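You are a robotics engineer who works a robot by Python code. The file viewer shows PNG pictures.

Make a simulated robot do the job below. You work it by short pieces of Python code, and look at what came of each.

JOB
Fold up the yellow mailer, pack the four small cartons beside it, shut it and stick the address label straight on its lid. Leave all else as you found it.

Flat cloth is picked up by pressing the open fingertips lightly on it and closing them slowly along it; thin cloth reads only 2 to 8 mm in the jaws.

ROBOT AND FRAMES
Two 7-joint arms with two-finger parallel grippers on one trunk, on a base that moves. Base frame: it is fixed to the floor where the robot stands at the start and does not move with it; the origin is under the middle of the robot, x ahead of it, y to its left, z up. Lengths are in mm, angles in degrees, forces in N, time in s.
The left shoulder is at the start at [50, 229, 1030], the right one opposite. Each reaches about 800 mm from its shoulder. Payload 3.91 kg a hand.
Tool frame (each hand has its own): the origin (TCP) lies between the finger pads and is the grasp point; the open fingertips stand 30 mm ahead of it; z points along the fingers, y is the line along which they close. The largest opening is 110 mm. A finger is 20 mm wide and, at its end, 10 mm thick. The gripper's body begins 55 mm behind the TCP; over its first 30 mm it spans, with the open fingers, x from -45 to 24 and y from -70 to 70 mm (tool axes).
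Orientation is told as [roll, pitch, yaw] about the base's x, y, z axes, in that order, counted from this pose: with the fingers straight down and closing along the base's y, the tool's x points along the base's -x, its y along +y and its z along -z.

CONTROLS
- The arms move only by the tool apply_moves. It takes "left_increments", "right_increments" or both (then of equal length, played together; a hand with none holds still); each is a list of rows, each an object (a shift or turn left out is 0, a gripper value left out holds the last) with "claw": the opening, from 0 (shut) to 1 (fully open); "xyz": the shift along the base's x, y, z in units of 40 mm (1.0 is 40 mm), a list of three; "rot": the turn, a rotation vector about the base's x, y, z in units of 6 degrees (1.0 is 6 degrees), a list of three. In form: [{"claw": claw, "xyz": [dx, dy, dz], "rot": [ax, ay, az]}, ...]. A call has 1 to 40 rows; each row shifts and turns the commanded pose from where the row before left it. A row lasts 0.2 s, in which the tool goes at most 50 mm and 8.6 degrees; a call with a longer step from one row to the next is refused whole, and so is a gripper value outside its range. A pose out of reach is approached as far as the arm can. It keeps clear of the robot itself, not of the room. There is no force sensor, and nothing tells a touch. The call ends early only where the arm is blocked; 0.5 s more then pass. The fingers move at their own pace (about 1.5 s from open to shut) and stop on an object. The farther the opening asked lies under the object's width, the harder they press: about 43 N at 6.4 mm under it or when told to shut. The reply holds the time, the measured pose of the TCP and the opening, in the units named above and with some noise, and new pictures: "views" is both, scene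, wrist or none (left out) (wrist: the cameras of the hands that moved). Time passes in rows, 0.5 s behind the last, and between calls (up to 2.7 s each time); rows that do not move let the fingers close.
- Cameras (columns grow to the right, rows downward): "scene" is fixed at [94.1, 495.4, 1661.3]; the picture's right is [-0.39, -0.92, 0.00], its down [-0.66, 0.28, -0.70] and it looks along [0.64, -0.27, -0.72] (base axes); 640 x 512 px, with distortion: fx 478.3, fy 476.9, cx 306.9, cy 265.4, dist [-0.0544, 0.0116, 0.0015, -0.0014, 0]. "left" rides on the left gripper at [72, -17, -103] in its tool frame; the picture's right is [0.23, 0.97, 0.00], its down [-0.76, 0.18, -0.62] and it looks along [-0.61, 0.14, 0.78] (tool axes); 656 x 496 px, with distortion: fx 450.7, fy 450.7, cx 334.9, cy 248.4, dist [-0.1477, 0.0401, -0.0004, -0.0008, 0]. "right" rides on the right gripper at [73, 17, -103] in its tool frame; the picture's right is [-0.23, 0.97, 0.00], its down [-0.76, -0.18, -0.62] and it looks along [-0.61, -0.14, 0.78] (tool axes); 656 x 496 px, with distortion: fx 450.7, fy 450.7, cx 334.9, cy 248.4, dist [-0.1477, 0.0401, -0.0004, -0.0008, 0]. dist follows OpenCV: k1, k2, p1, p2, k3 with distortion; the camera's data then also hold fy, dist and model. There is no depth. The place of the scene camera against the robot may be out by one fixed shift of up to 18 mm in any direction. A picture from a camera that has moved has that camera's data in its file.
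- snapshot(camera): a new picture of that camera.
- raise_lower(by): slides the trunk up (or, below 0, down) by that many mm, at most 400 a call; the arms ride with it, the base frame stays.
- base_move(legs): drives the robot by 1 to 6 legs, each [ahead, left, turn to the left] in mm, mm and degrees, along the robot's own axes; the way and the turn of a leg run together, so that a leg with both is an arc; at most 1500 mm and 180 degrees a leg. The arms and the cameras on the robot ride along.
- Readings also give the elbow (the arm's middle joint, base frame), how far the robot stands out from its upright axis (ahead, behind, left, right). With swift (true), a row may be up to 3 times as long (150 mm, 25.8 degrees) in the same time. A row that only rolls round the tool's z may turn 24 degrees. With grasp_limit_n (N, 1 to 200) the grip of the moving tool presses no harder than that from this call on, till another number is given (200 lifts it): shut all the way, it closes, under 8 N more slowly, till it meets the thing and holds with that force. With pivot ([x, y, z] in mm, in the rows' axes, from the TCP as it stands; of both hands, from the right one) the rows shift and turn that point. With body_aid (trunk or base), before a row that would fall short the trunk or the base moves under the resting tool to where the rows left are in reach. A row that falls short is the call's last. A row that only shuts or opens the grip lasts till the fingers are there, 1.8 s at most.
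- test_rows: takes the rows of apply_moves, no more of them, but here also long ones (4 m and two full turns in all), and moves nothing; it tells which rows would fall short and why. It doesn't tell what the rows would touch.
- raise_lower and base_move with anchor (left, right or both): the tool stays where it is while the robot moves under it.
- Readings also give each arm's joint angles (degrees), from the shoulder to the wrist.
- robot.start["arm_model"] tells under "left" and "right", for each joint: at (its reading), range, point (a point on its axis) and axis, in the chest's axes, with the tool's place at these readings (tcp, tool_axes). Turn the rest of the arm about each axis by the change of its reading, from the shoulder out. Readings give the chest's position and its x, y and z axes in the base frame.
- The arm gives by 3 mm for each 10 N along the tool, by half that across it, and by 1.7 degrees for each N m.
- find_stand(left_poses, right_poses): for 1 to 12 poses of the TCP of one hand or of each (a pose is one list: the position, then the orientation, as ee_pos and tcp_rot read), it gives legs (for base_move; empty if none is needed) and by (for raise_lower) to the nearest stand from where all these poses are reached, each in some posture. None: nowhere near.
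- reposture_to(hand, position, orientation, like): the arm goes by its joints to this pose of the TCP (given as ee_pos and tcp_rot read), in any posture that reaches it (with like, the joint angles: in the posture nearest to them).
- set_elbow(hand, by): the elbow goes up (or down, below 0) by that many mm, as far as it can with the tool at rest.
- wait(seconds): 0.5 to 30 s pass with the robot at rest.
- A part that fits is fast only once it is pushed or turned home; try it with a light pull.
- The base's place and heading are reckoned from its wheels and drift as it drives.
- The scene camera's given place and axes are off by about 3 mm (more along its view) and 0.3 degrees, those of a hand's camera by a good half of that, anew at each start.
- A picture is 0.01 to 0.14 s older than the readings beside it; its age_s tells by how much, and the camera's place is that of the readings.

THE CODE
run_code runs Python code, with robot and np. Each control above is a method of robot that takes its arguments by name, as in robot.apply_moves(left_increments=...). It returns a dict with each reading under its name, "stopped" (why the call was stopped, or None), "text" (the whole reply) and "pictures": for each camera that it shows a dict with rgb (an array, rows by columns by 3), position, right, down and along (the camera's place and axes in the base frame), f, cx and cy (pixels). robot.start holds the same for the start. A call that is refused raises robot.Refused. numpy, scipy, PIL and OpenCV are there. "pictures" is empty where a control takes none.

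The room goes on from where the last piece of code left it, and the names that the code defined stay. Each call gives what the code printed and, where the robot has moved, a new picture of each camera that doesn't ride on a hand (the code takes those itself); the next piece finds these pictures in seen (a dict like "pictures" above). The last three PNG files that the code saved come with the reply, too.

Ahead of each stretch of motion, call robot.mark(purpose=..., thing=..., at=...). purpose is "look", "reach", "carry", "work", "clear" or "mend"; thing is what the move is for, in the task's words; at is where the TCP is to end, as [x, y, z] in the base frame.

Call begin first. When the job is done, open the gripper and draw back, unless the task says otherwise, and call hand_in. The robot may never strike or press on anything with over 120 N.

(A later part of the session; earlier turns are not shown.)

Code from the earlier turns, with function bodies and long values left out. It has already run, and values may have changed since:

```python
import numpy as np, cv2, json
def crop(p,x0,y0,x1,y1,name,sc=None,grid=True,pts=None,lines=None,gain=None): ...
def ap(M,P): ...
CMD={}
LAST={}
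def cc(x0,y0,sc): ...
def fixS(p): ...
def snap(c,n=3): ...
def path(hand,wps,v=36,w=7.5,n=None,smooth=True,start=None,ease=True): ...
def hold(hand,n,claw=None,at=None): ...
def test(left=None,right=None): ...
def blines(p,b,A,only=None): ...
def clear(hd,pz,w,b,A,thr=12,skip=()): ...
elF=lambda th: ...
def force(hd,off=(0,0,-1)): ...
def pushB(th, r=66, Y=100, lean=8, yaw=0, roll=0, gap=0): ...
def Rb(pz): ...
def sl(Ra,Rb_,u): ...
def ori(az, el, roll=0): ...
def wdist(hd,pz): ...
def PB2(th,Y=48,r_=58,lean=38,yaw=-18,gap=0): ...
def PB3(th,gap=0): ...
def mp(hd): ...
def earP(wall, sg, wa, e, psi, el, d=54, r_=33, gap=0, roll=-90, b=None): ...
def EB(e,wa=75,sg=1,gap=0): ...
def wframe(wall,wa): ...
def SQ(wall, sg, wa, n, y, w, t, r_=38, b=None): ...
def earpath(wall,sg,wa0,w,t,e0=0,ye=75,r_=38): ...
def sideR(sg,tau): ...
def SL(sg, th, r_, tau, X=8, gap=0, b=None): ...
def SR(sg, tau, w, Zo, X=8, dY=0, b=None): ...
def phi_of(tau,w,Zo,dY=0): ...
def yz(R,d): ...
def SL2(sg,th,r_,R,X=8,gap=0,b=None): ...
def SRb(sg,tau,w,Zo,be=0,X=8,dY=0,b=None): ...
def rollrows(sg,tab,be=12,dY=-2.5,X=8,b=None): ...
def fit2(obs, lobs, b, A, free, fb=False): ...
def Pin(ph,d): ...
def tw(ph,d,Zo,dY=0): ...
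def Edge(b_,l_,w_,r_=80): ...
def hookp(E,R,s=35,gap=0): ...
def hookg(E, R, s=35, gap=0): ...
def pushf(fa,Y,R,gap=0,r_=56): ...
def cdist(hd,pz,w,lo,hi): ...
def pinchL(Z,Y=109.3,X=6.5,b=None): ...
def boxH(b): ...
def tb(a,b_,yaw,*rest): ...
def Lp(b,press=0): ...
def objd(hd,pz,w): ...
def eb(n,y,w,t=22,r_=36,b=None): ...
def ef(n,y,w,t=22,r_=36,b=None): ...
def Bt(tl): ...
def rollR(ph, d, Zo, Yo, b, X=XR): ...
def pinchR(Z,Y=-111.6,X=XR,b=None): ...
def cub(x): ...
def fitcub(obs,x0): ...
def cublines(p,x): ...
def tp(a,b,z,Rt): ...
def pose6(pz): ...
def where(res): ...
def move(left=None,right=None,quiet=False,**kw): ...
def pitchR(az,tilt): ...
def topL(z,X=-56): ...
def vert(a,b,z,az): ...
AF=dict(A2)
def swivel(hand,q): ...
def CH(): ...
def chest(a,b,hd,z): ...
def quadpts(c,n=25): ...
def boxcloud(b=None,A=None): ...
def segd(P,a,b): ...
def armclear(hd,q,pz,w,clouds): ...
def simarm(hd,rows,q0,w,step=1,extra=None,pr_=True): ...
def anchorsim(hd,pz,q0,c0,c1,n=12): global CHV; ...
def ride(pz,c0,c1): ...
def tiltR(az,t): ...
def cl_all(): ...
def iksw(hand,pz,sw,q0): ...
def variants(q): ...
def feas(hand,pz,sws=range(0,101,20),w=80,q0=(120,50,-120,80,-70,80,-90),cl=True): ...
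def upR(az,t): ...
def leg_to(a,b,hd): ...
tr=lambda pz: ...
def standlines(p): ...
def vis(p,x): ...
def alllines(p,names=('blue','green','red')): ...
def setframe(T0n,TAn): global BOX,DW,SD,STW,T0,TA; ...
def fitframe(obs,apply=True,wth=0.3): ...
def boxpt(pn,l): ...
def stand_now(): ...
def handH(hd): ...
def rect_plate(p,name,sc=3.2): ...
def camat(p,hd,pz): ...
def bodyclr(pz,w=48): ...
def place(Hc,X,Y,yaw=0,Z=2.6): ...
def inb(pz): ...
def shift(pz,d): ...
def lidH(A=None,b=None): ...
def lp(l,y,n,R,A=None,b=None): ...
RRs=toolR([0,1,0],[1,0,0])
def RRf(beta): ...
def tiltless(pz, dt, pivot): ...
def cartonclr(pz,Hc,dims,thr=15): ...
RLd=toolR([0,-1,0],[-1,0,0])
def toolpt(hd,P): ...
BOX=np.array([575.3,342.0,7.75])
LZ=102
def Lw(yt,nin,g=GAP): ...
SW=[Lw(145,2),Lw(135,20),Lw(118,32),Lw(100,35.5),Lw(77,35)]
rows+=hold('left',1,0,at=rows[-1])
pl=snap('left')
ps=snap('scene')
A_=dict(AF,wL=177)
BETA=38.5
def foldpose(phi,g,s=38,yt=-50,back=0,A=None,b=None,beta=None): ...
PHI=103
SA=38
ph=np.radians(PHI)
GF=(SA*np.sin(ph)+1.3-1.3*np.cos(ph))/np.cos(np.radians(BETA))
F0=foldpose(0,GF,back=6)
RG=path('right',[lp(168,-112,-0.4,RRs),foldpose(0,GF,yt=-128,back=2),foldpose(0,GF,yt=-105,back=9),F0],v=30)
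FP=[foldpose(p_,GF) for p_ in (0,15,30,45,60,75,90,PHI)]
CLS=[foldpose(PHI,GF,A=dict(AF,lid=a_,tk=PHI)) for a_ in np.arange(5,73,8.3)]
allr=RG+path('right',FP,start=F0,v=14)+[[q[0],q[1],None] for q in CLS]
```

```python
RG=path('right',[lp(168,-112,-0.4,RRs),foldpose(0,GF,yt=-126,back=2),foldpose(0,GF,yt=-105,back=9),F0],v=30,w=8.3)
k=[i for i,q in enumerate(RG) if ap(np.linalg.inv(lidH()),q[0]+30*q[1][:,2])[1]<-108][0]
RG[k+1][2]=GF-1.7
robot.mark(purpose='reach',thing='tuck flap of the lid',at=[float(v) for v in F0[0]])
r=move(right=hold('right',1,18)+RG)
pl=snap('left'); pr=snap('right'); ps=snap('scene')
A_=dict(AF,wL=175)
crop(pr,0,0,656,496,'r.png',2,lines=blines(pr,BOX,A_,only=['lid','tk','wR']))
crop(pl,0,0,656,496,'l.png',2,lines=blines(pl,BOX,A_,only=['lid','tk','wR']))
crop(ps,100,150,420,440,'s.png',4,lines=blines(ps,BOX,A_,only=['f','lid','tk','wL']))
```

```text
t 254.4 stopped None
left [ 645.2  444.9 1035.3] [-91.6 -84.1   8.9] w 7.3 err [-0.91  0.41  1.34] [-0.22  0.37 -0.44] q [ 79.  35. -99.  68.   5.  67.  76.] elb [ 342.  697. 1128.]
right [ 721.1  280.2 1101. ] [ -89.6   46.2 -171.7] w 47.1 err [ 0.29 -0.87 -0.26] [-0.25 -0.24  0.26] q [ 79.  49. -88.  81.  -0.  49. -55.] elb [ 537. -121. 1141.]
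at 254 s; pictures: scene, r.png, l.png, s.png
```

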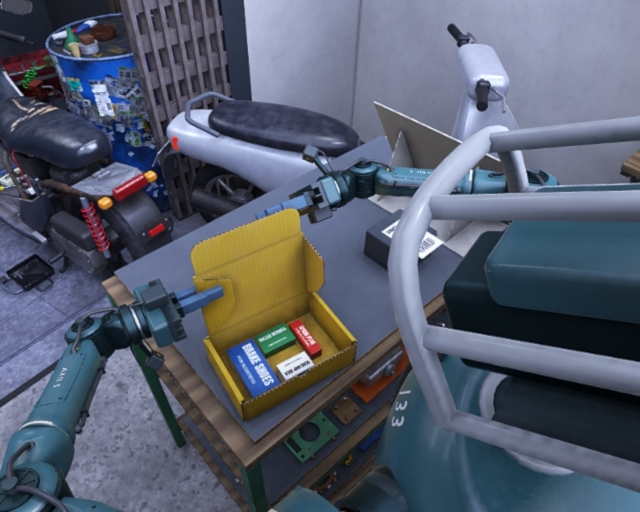

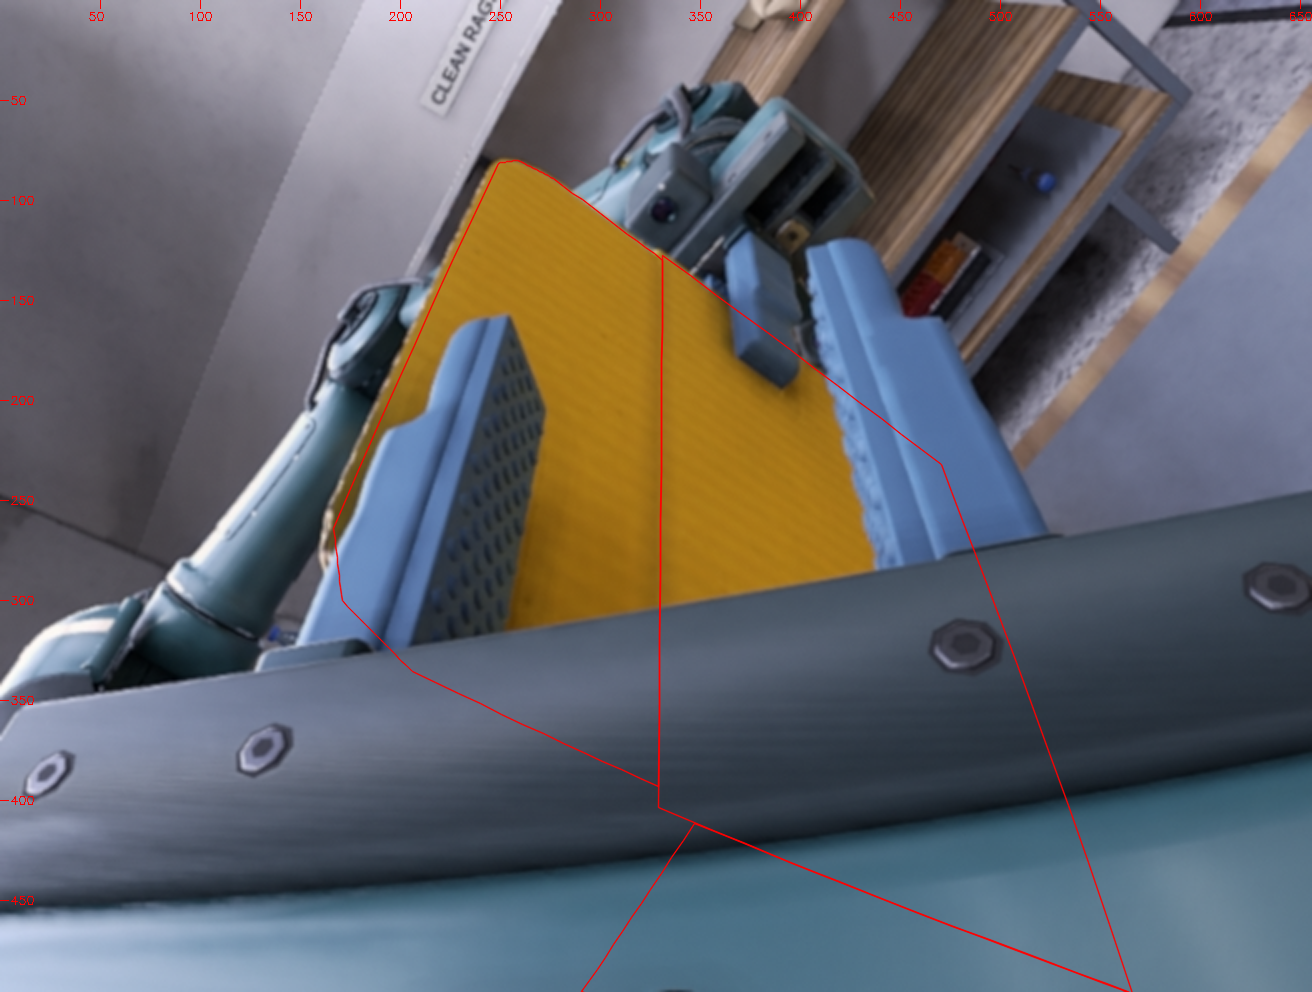

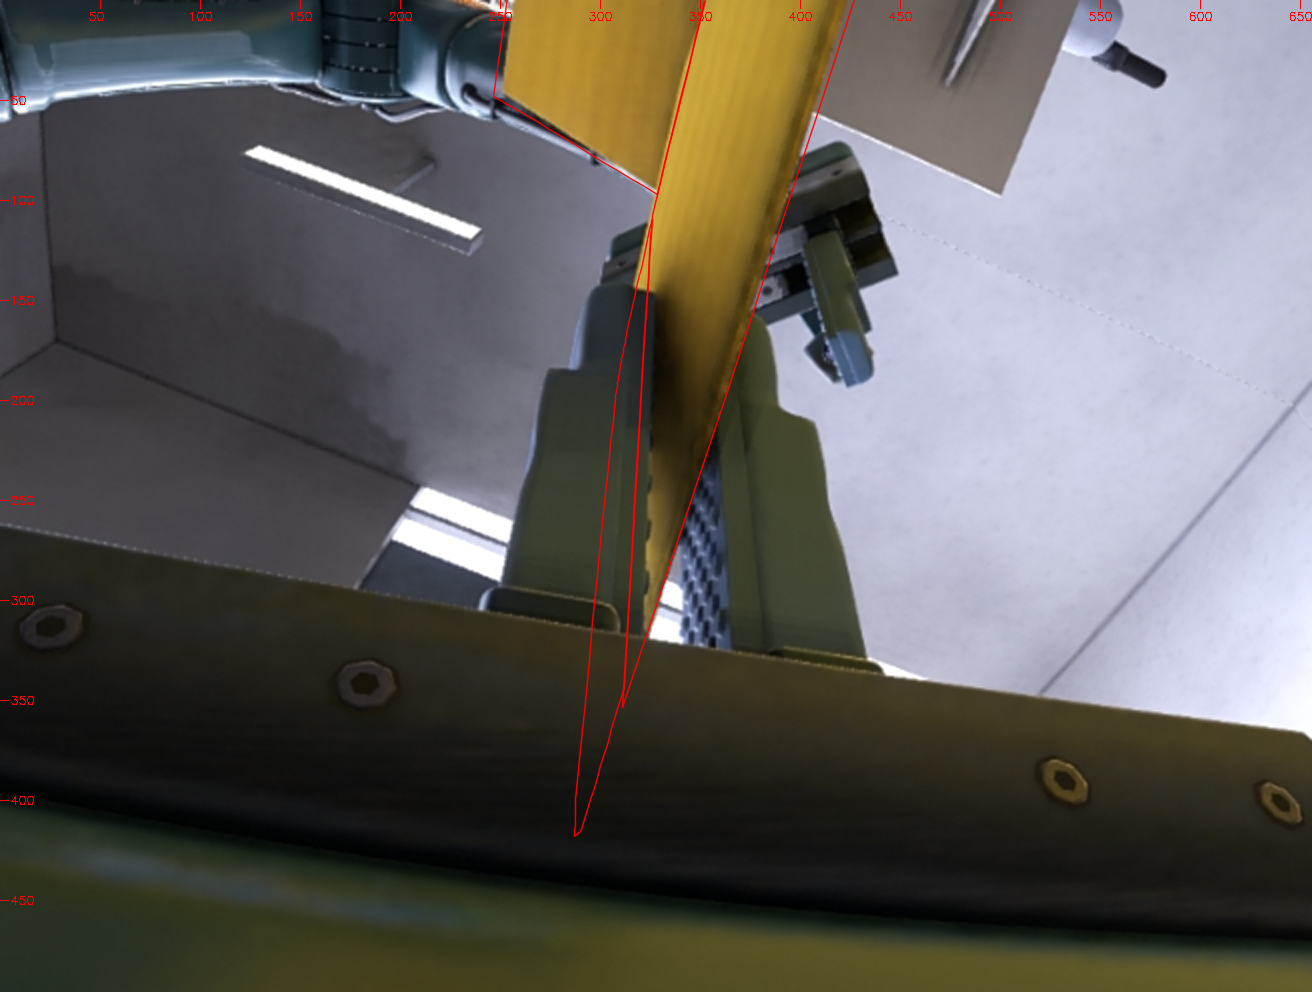

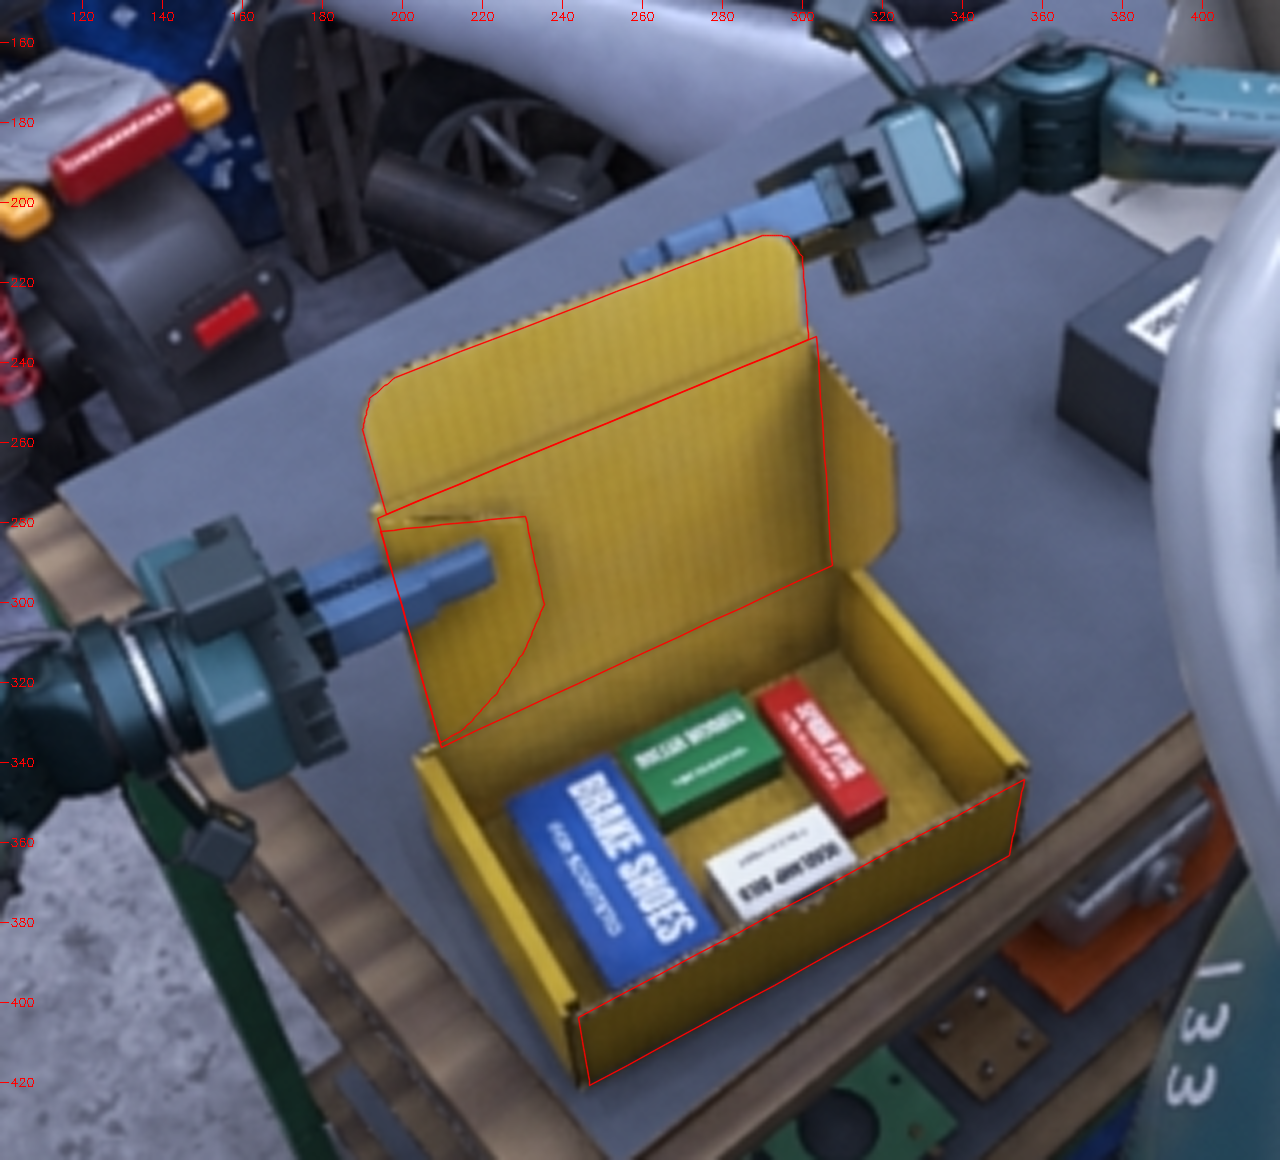

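```python
robot.mark(purpose='work',thing='tuck flap of the lid',at=[float(v) for v in FP[-1][0]])
r=move(right=path('right',FP[1:],v=12))
pl=snap('left'); pr=snap('right'); ps=snap('scene')
A_=dict(AF,wL=175,tk=PHI)
crop(pr,0,0,656,496,'r.png',2,lines=blines(pr,BOX,A_,only=['lid','tk','wR']))
crop(pl,0,0,656,496,'l.png',2,lines=blines(pl,BOX,A_,only=['lid','tk','wR']))
crop(ps,100,150,420,440,'s.png',4,lines=blines(ps,BOX,A_,only=['f','lid','tk']))
```

```text
t 256.5 stopped None
left [ 644.5  443.1 1036. ] [-89.9 -84.7   6.3] w 7.4 err [-1.61 -1.39  2.04] [ 0.03 -0.2  -1.35] q [ 79.  35. -99.  67.   5.  68.  76.] elb [ 342.  699. 1128.]
right [ 663.2  272.1 1064.9] [ -90.1   45.7 -172.2] w 47.6 err [ 1.5  -0.92  3.39] [0.03 0.31 0.12] q [ 73.  56. -88.  96.   2.  41. -62.] elb [ 516. -154. 1127.]
at 257 s; pictures: scene, r.png, l.png, s.png
```

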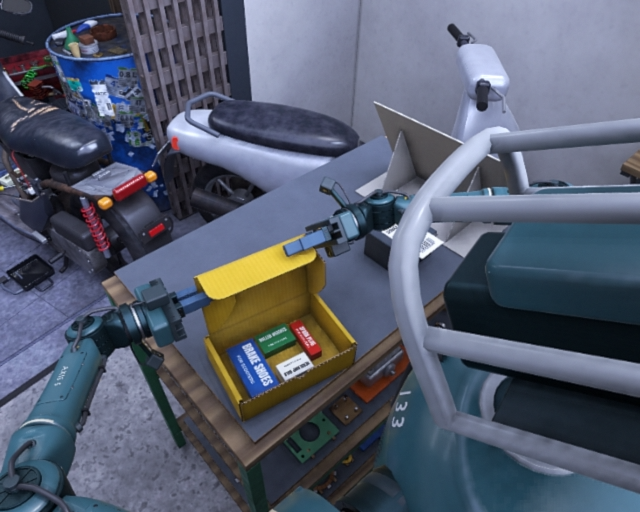

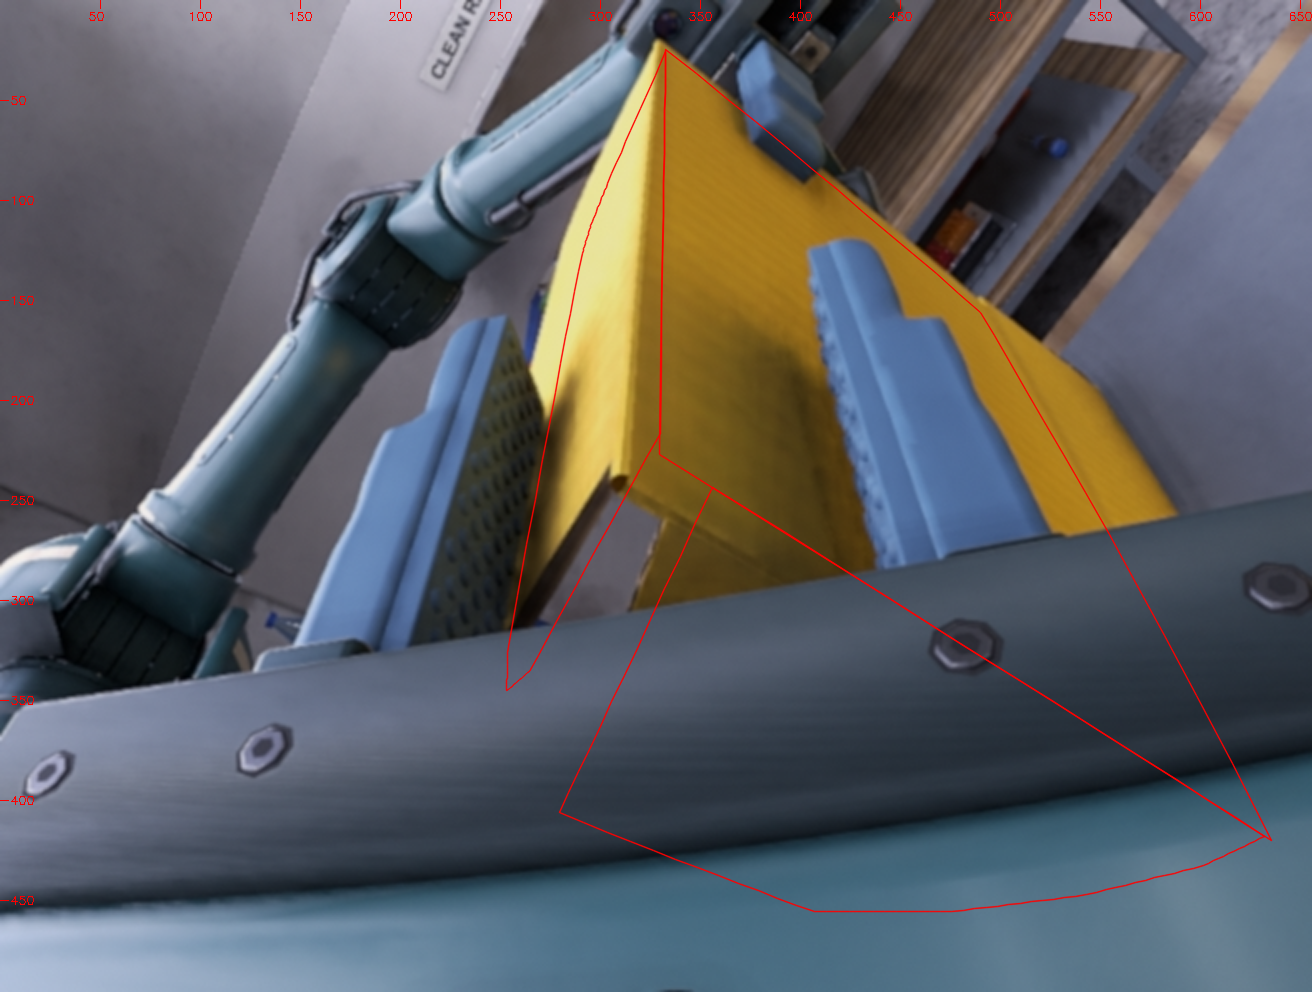

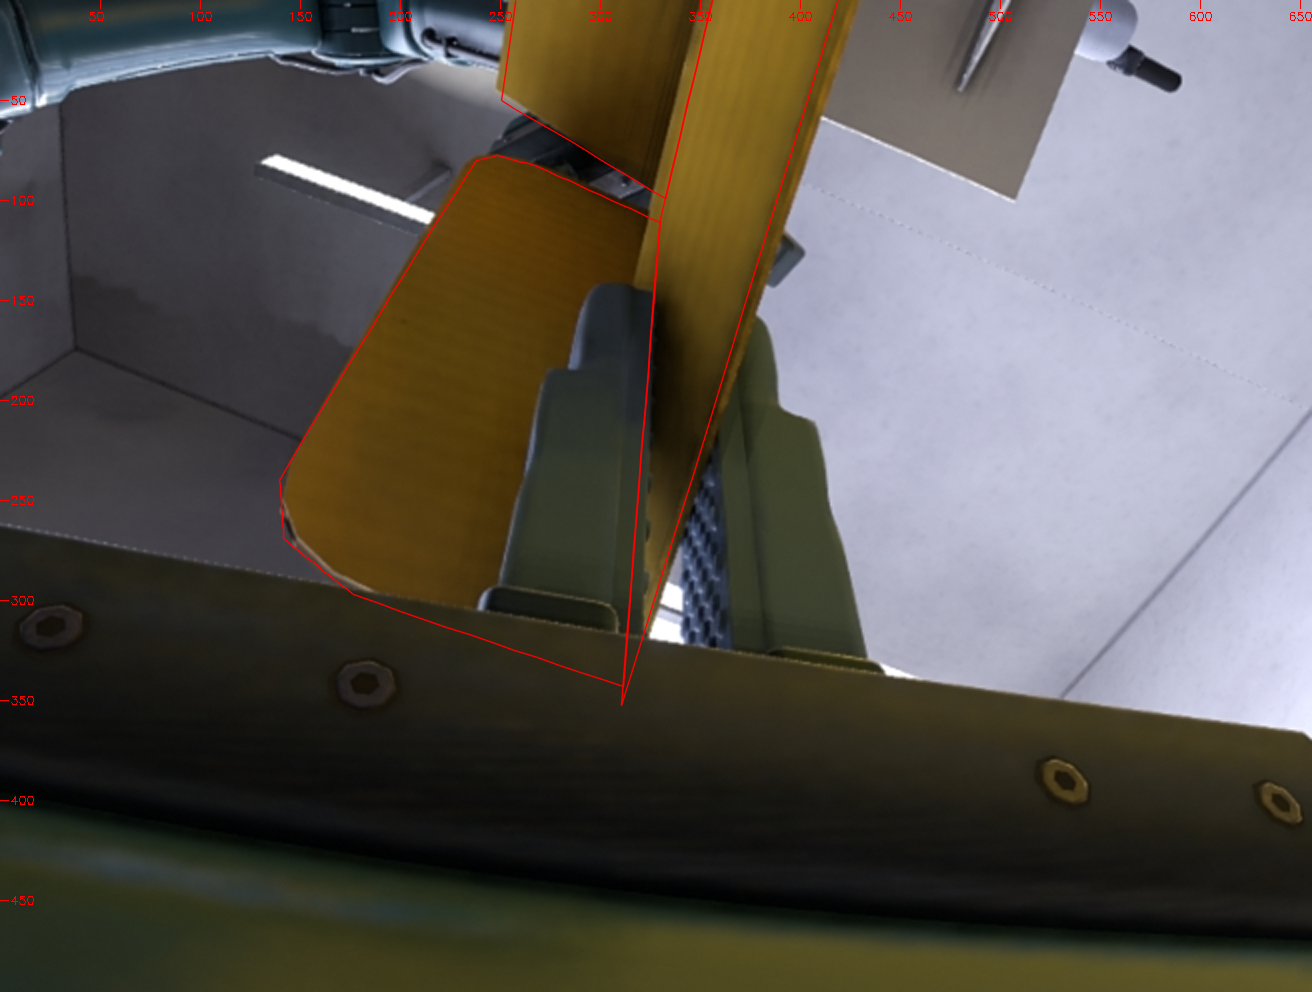

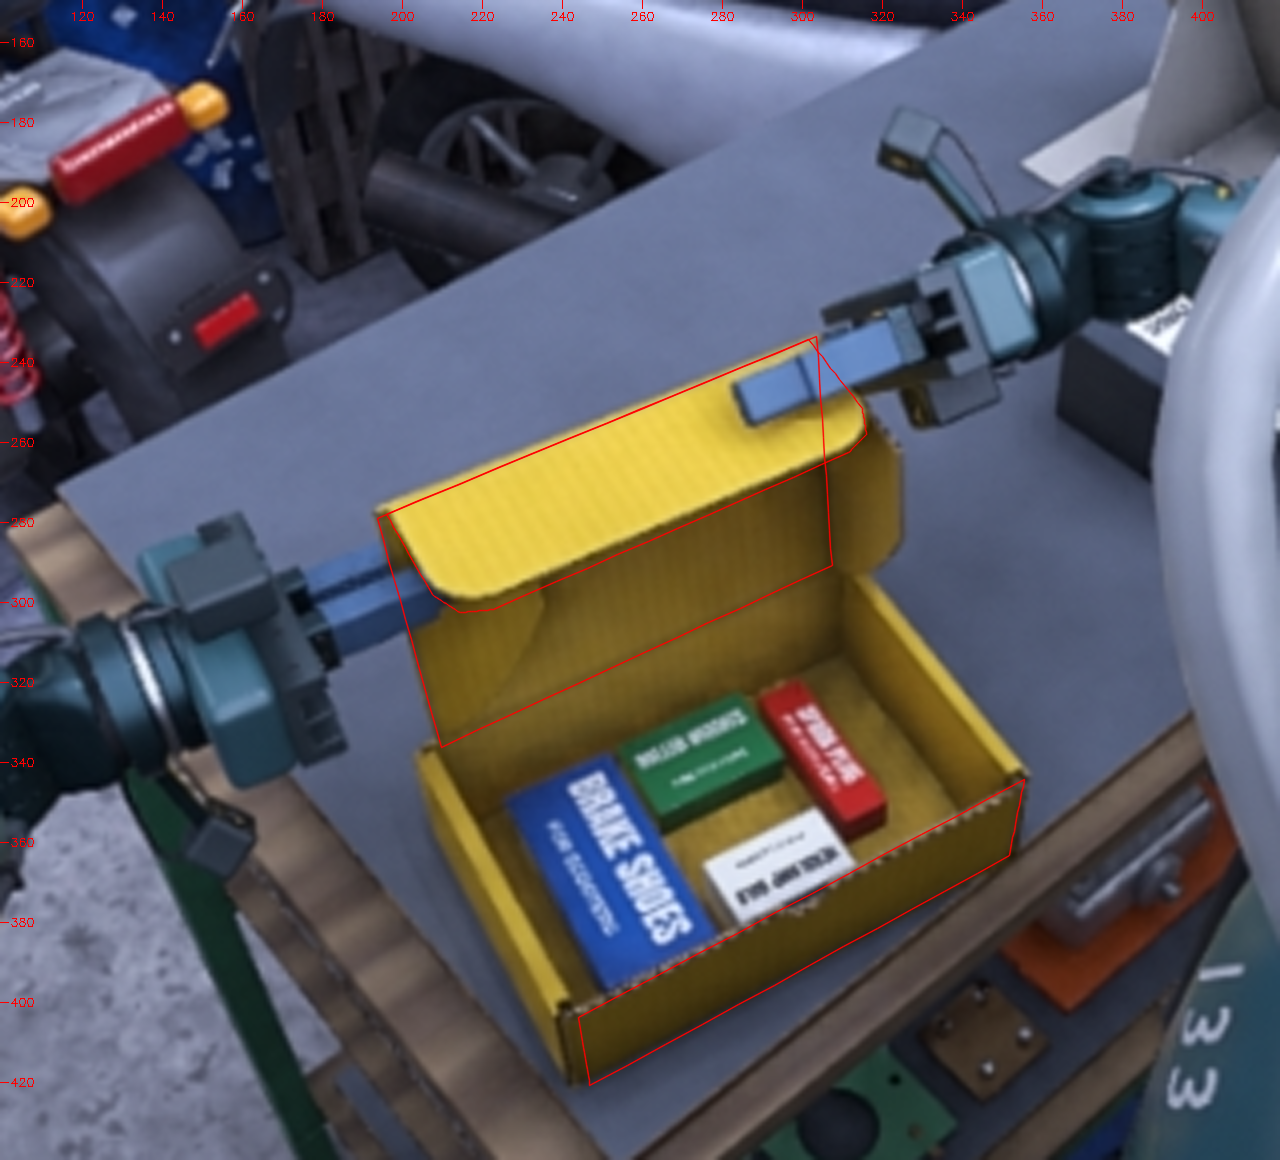

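```python
_fixS0=fixS
def fixS(p):
    q=dict(_fixS0(p)); q['cx']=q['cx']-1.0; q['cy']=q['cy']-1.2; return q
ps=snap('scene')
crop(ps,180,220,370,430,'s.png',6)
crop(pr,240,0,600,320,'r.png',4)
```

```text
at 257 s; pictures: s.png, r.png
```

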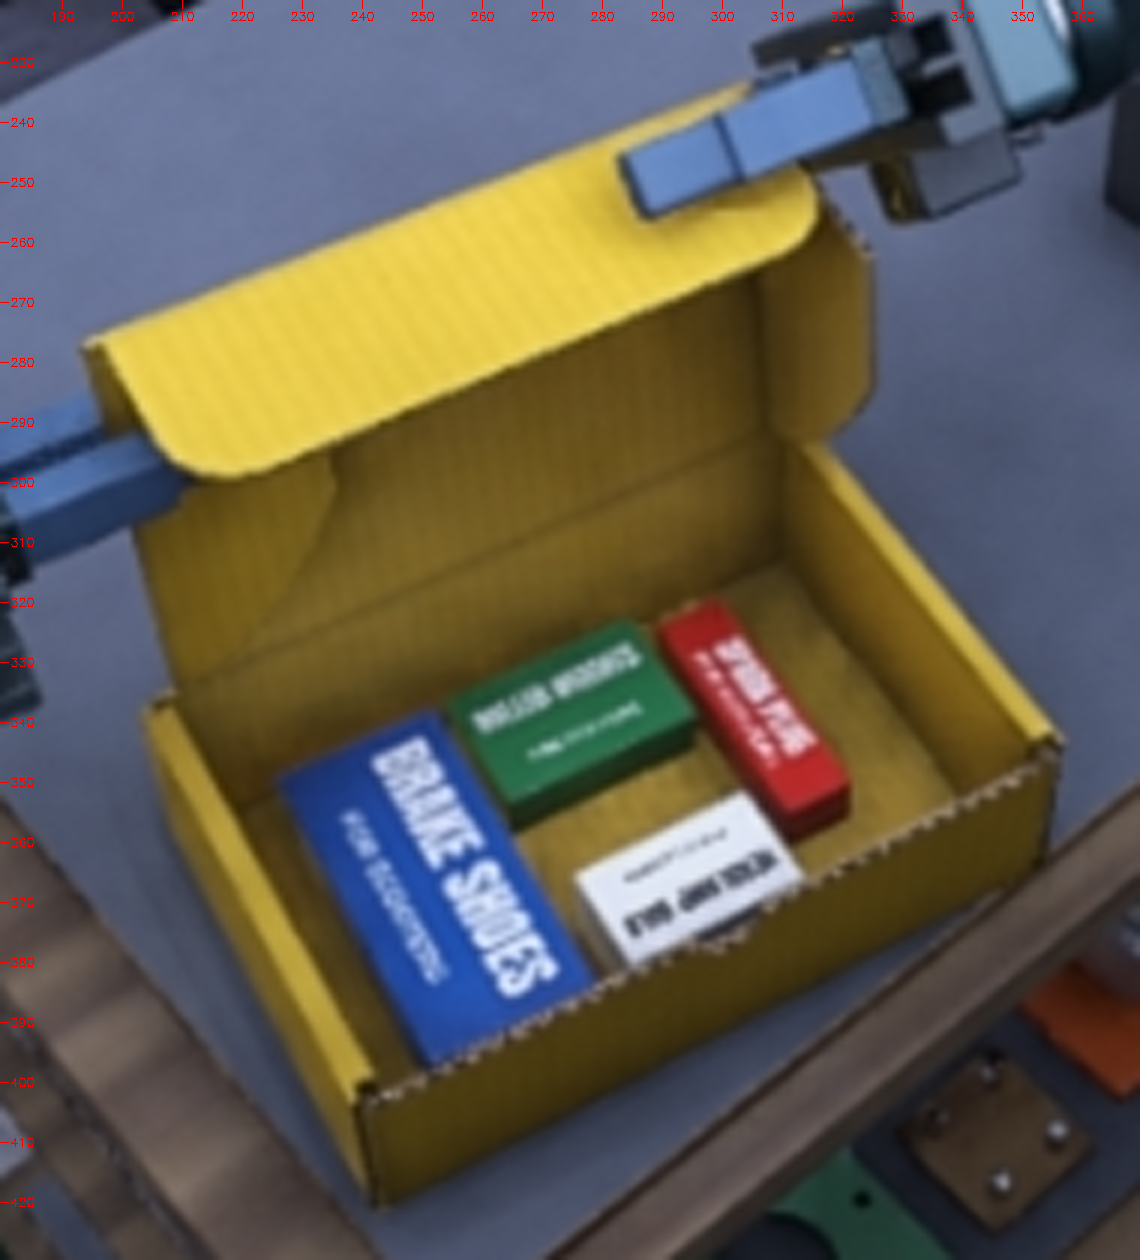

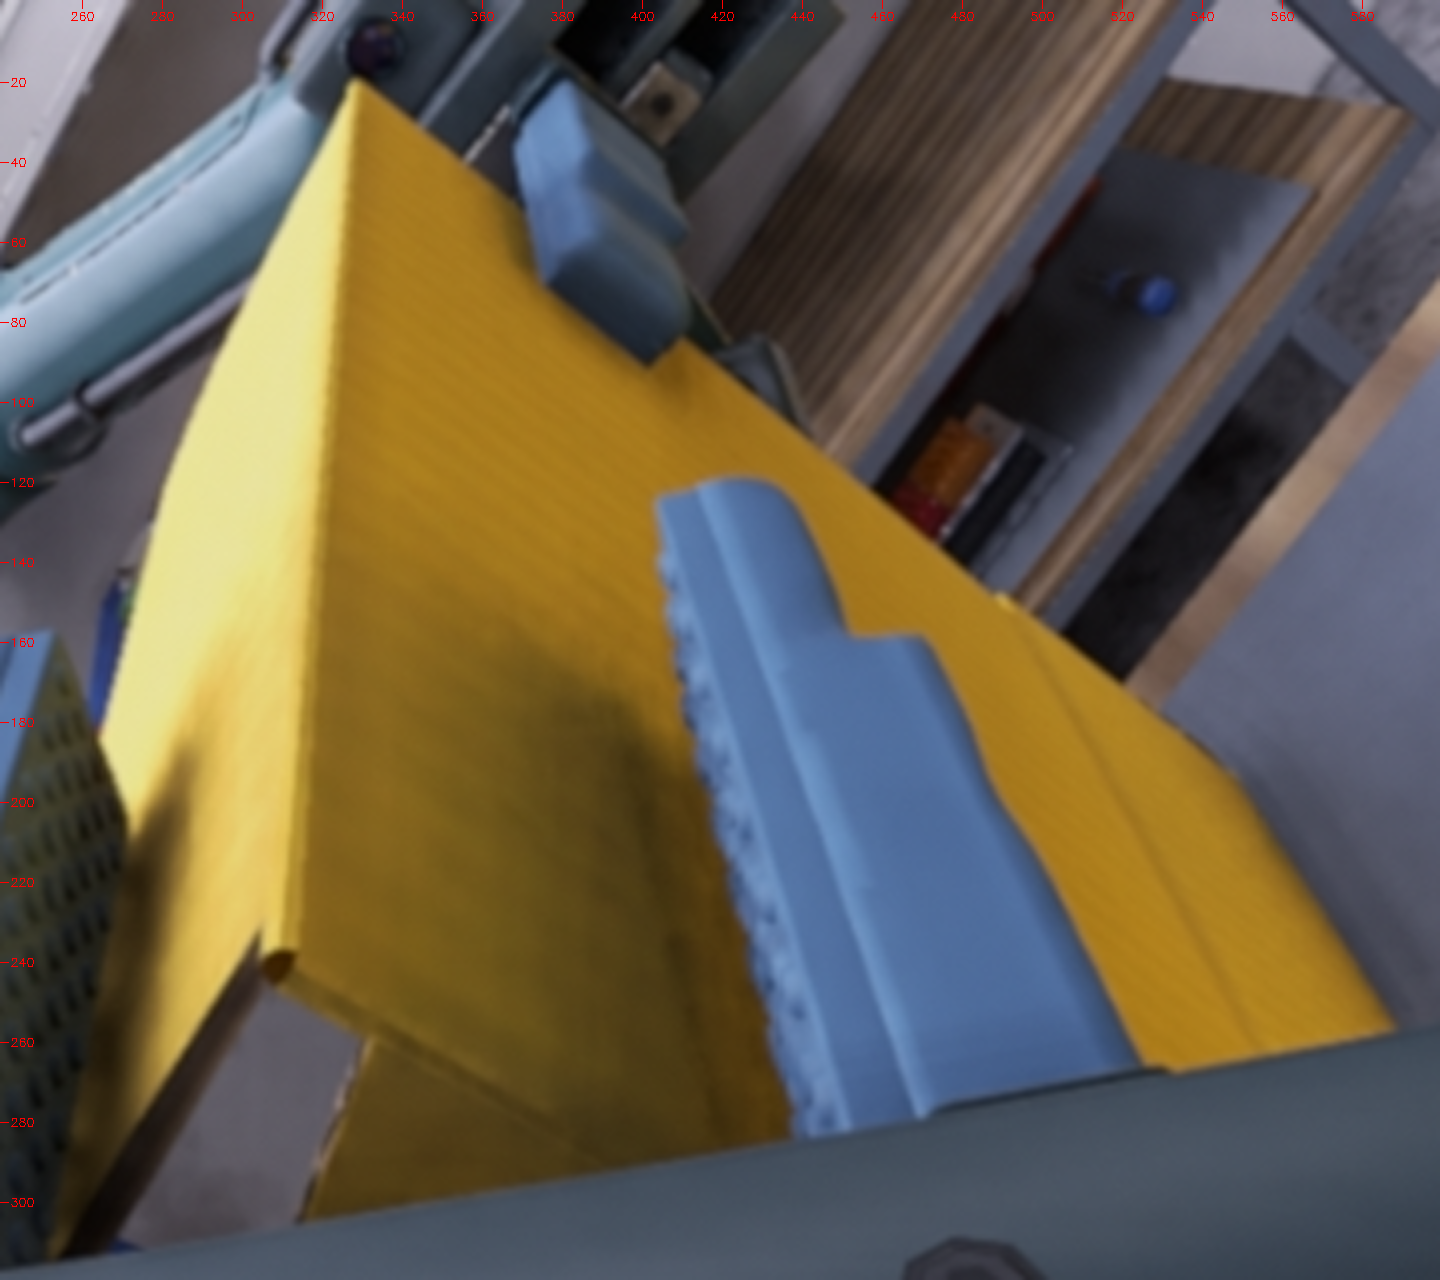

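```python
h=cc(180,220,6); g=cc(240,0,4)
obs=[(pr,g(280,966),'lid',(143.5,-105)),(pr,g(356,84),'lid',(143.5,105)),(ps,h(376,1204),'base',(-75.5,116)),(ps,h(1043,862),'base',(-75.5,-116)),(ps,h(1060,737),'oR',(-75,-68)),(ps,h(357,1092),'oL',(-75,68)),(ps,h(146,716),'oL',(75,68)),(ps,h(92,347),'lid',(143.5,105))]
lobs=[(pr,g(1030,650),'lid',(0,105,-1.3),(0,-105,-1.3)),(pr,g(1255,1040),'lid',(0,105,-1.3),(0,-105,-1.3)),(pr,g(95,1240),'tk',(0,-101),(45,-101)),(pr,g(1240,778),'base',(75,116,-1),(75,-116,-1)),(pr,g(1395,1025),'base',(75,116,-1),(75,-116,-1)),
      (ps,h(400,410),'tk',(63,80,-1.3),(63,-80,-1.3)),(ps,h(700,283),'tk',(63,80,-1.3),(63,-80,-1.3)),(pl,(150,220),'tk',(63,80),(63,-80)),(pl,(217,105),'tk',(63,80),(63,-80)),
      (ps,h(450,1062),'f',(-68,110),(-68,-110)),(ps,h(950,806),'f',(-68,110),(-68,-110))]
A_=dict(AF,wL=174,tk=100,oR=86)
b3,A3=fit2(obs,lobs,BOX,A_,['lid','tk','f','oR'],fb=True); print(BOX)
def fingers_in_lid(hd,A,b):
    M=np.linalg.inv(lidH(A,b))@handH(hd); w=LAST[hd+'_width']+1.7
    for nm,y in (('A',-w/2),('B',w/2)):
        for z in (28,-22):
            P=ap(M,[-10,y,z]); ph=np.radians(A['tk']); d=np.array([P[0]-143.5,P[2]])
            print(nm,P.round(1),('s %.1f gap %.1f'%(d@[np.cos(ph),np.sin(ph)],-(d@[-np.sin(ph),np.cos(ph)])-1.3)) if nm=='A' else 'gap %.1f'%(-P[2]-1.3))
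fingers_in_lid('right',A3,b3)
```

```text
box [574.7 344.6   6.3] {'lid': -3.3, 'tk': 97.1, 'f': 85.9, 'oR': 86.2} res [ 4.7  1.7  2.6  4.3 -1.   1.2 -1.6  0.6 -0.  -0.  -1.7  0.7 -1.  -1.6 -2.2  0.7  1.3 -1.5 -0.8  0.7  1.  -0.6 -0.8  0.3  1.6  0.2 -0.2]
[575.3  342.     7.75]
A [140.7 -54.5  31.6] s 31.7 gap -0.1
A [ 140.8 -104.5   30.3] s 30.4 gap -0.3
B [109.  -53.5  -6.1] gap 4.8
B [ 109.1 -103.5   -7.5] gap 6.2
at 257 s; pictures: none, as the robot has not moved
```

```python
BOX=np.array(b3); AF=dict(A3); Bi=np.linalg.inv(boxH(BOX))
PHI=104; SA=31.5
ph=np.radians(PHI); GF=(SA*np.sin(ph)+1.3-1.3*np.cos(ph)+0.7)/np.cos(np.radians(BETA)); print('gap',GF)
want=foldpose(PHI,GF,s=SA,yt=-52.5)
defl=np.array(LAST['right_ee_pos'])-CMD['right'][0]; defl_t=CMD['right'][1].T@defl; print(defl_t.round(1))
OFF=np.array([defl_t[0],defl_t[1],0])*0.9
def cmdfor(pz): return [pz[0]-pz[1]@OFF,pz[1]]
c1=cmdfor(want); print((c1[0]-CMD['right'][0]).round(1))
Rr=path('right',[c1],n=3); Rr[0][2]=GF-1.7
ML=np.linalg.inv(lidH())@handH('left'); print(ap(ML,[0,0,30]).round(1))
l0,y0,n0=ap(ML,[0,0,30])
rows=[]
for yt,g_ in [(y0+1,17),(y0+4,27),(y0+10,37),(y0+22,44),(y0+42,44),(y0+68,44),(y0+90,44),(y0+100,44)]:
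    q=lp(l0,yt,n0+(g_-9)/2-0.7,RLd); rows.append([q[0],q[1],g_-1.7 if g_<44 or yt<y0+25 else None])
robot.mark(purpose='work',thing='tuck flap of the lid',at=[float(v) for v in c1[0]])
r=move(right=Rr+hold('right',len(rows),at=c1),left=hold('left',3)+rows,grasp_limit_n=40)
pl=snap('left'); pr=snap('right'); ps=snap('scene')
AF.update(tk=PHI,wL=100)
crop(pr,0,0,656,496,'r.png',2,lines=blines(pr,BOX,AF,only=['lid','tk','wR']))
crop(pl,0,0,656,496,'l.png',2,lines=blines(pl,BOX,AF,only=['lid','tk','wR','wL']))
crop(ps,180,220,370,430,'s.png',6,lines=blines(ps,BOX,AF,only=['f','tk','wL']))
```

```text
gap 42.0118466107092
[ 3.4 -1.4 -1.1]
[-2.3 -2.  -0.2]
[103.8  60.2   3.1]
t 259.8 stopped None
left [ 617.7  539.6 1038.2] [-94.  -85.6  10. ] w 42.0 err [ 0.87 -1.04  0.96] [-0.32  0.11 -0.33] q [  80.   43. -100.   62.    5.   81.   76.] elb [ 313.  722. 1136.]
right [ 660.1  270.6 1063.8] [ -89.9   47.1 -173.2] w 40.7 err [ 0.67 -0.37  2.45] [-0.08  0.14  0.38] q [ 73.  57. -88.  98.   2.  39. -64.] elb [ 512. -158. 1123.]
at 260 s; pictures: scene, r.png, l.png, s.png
```

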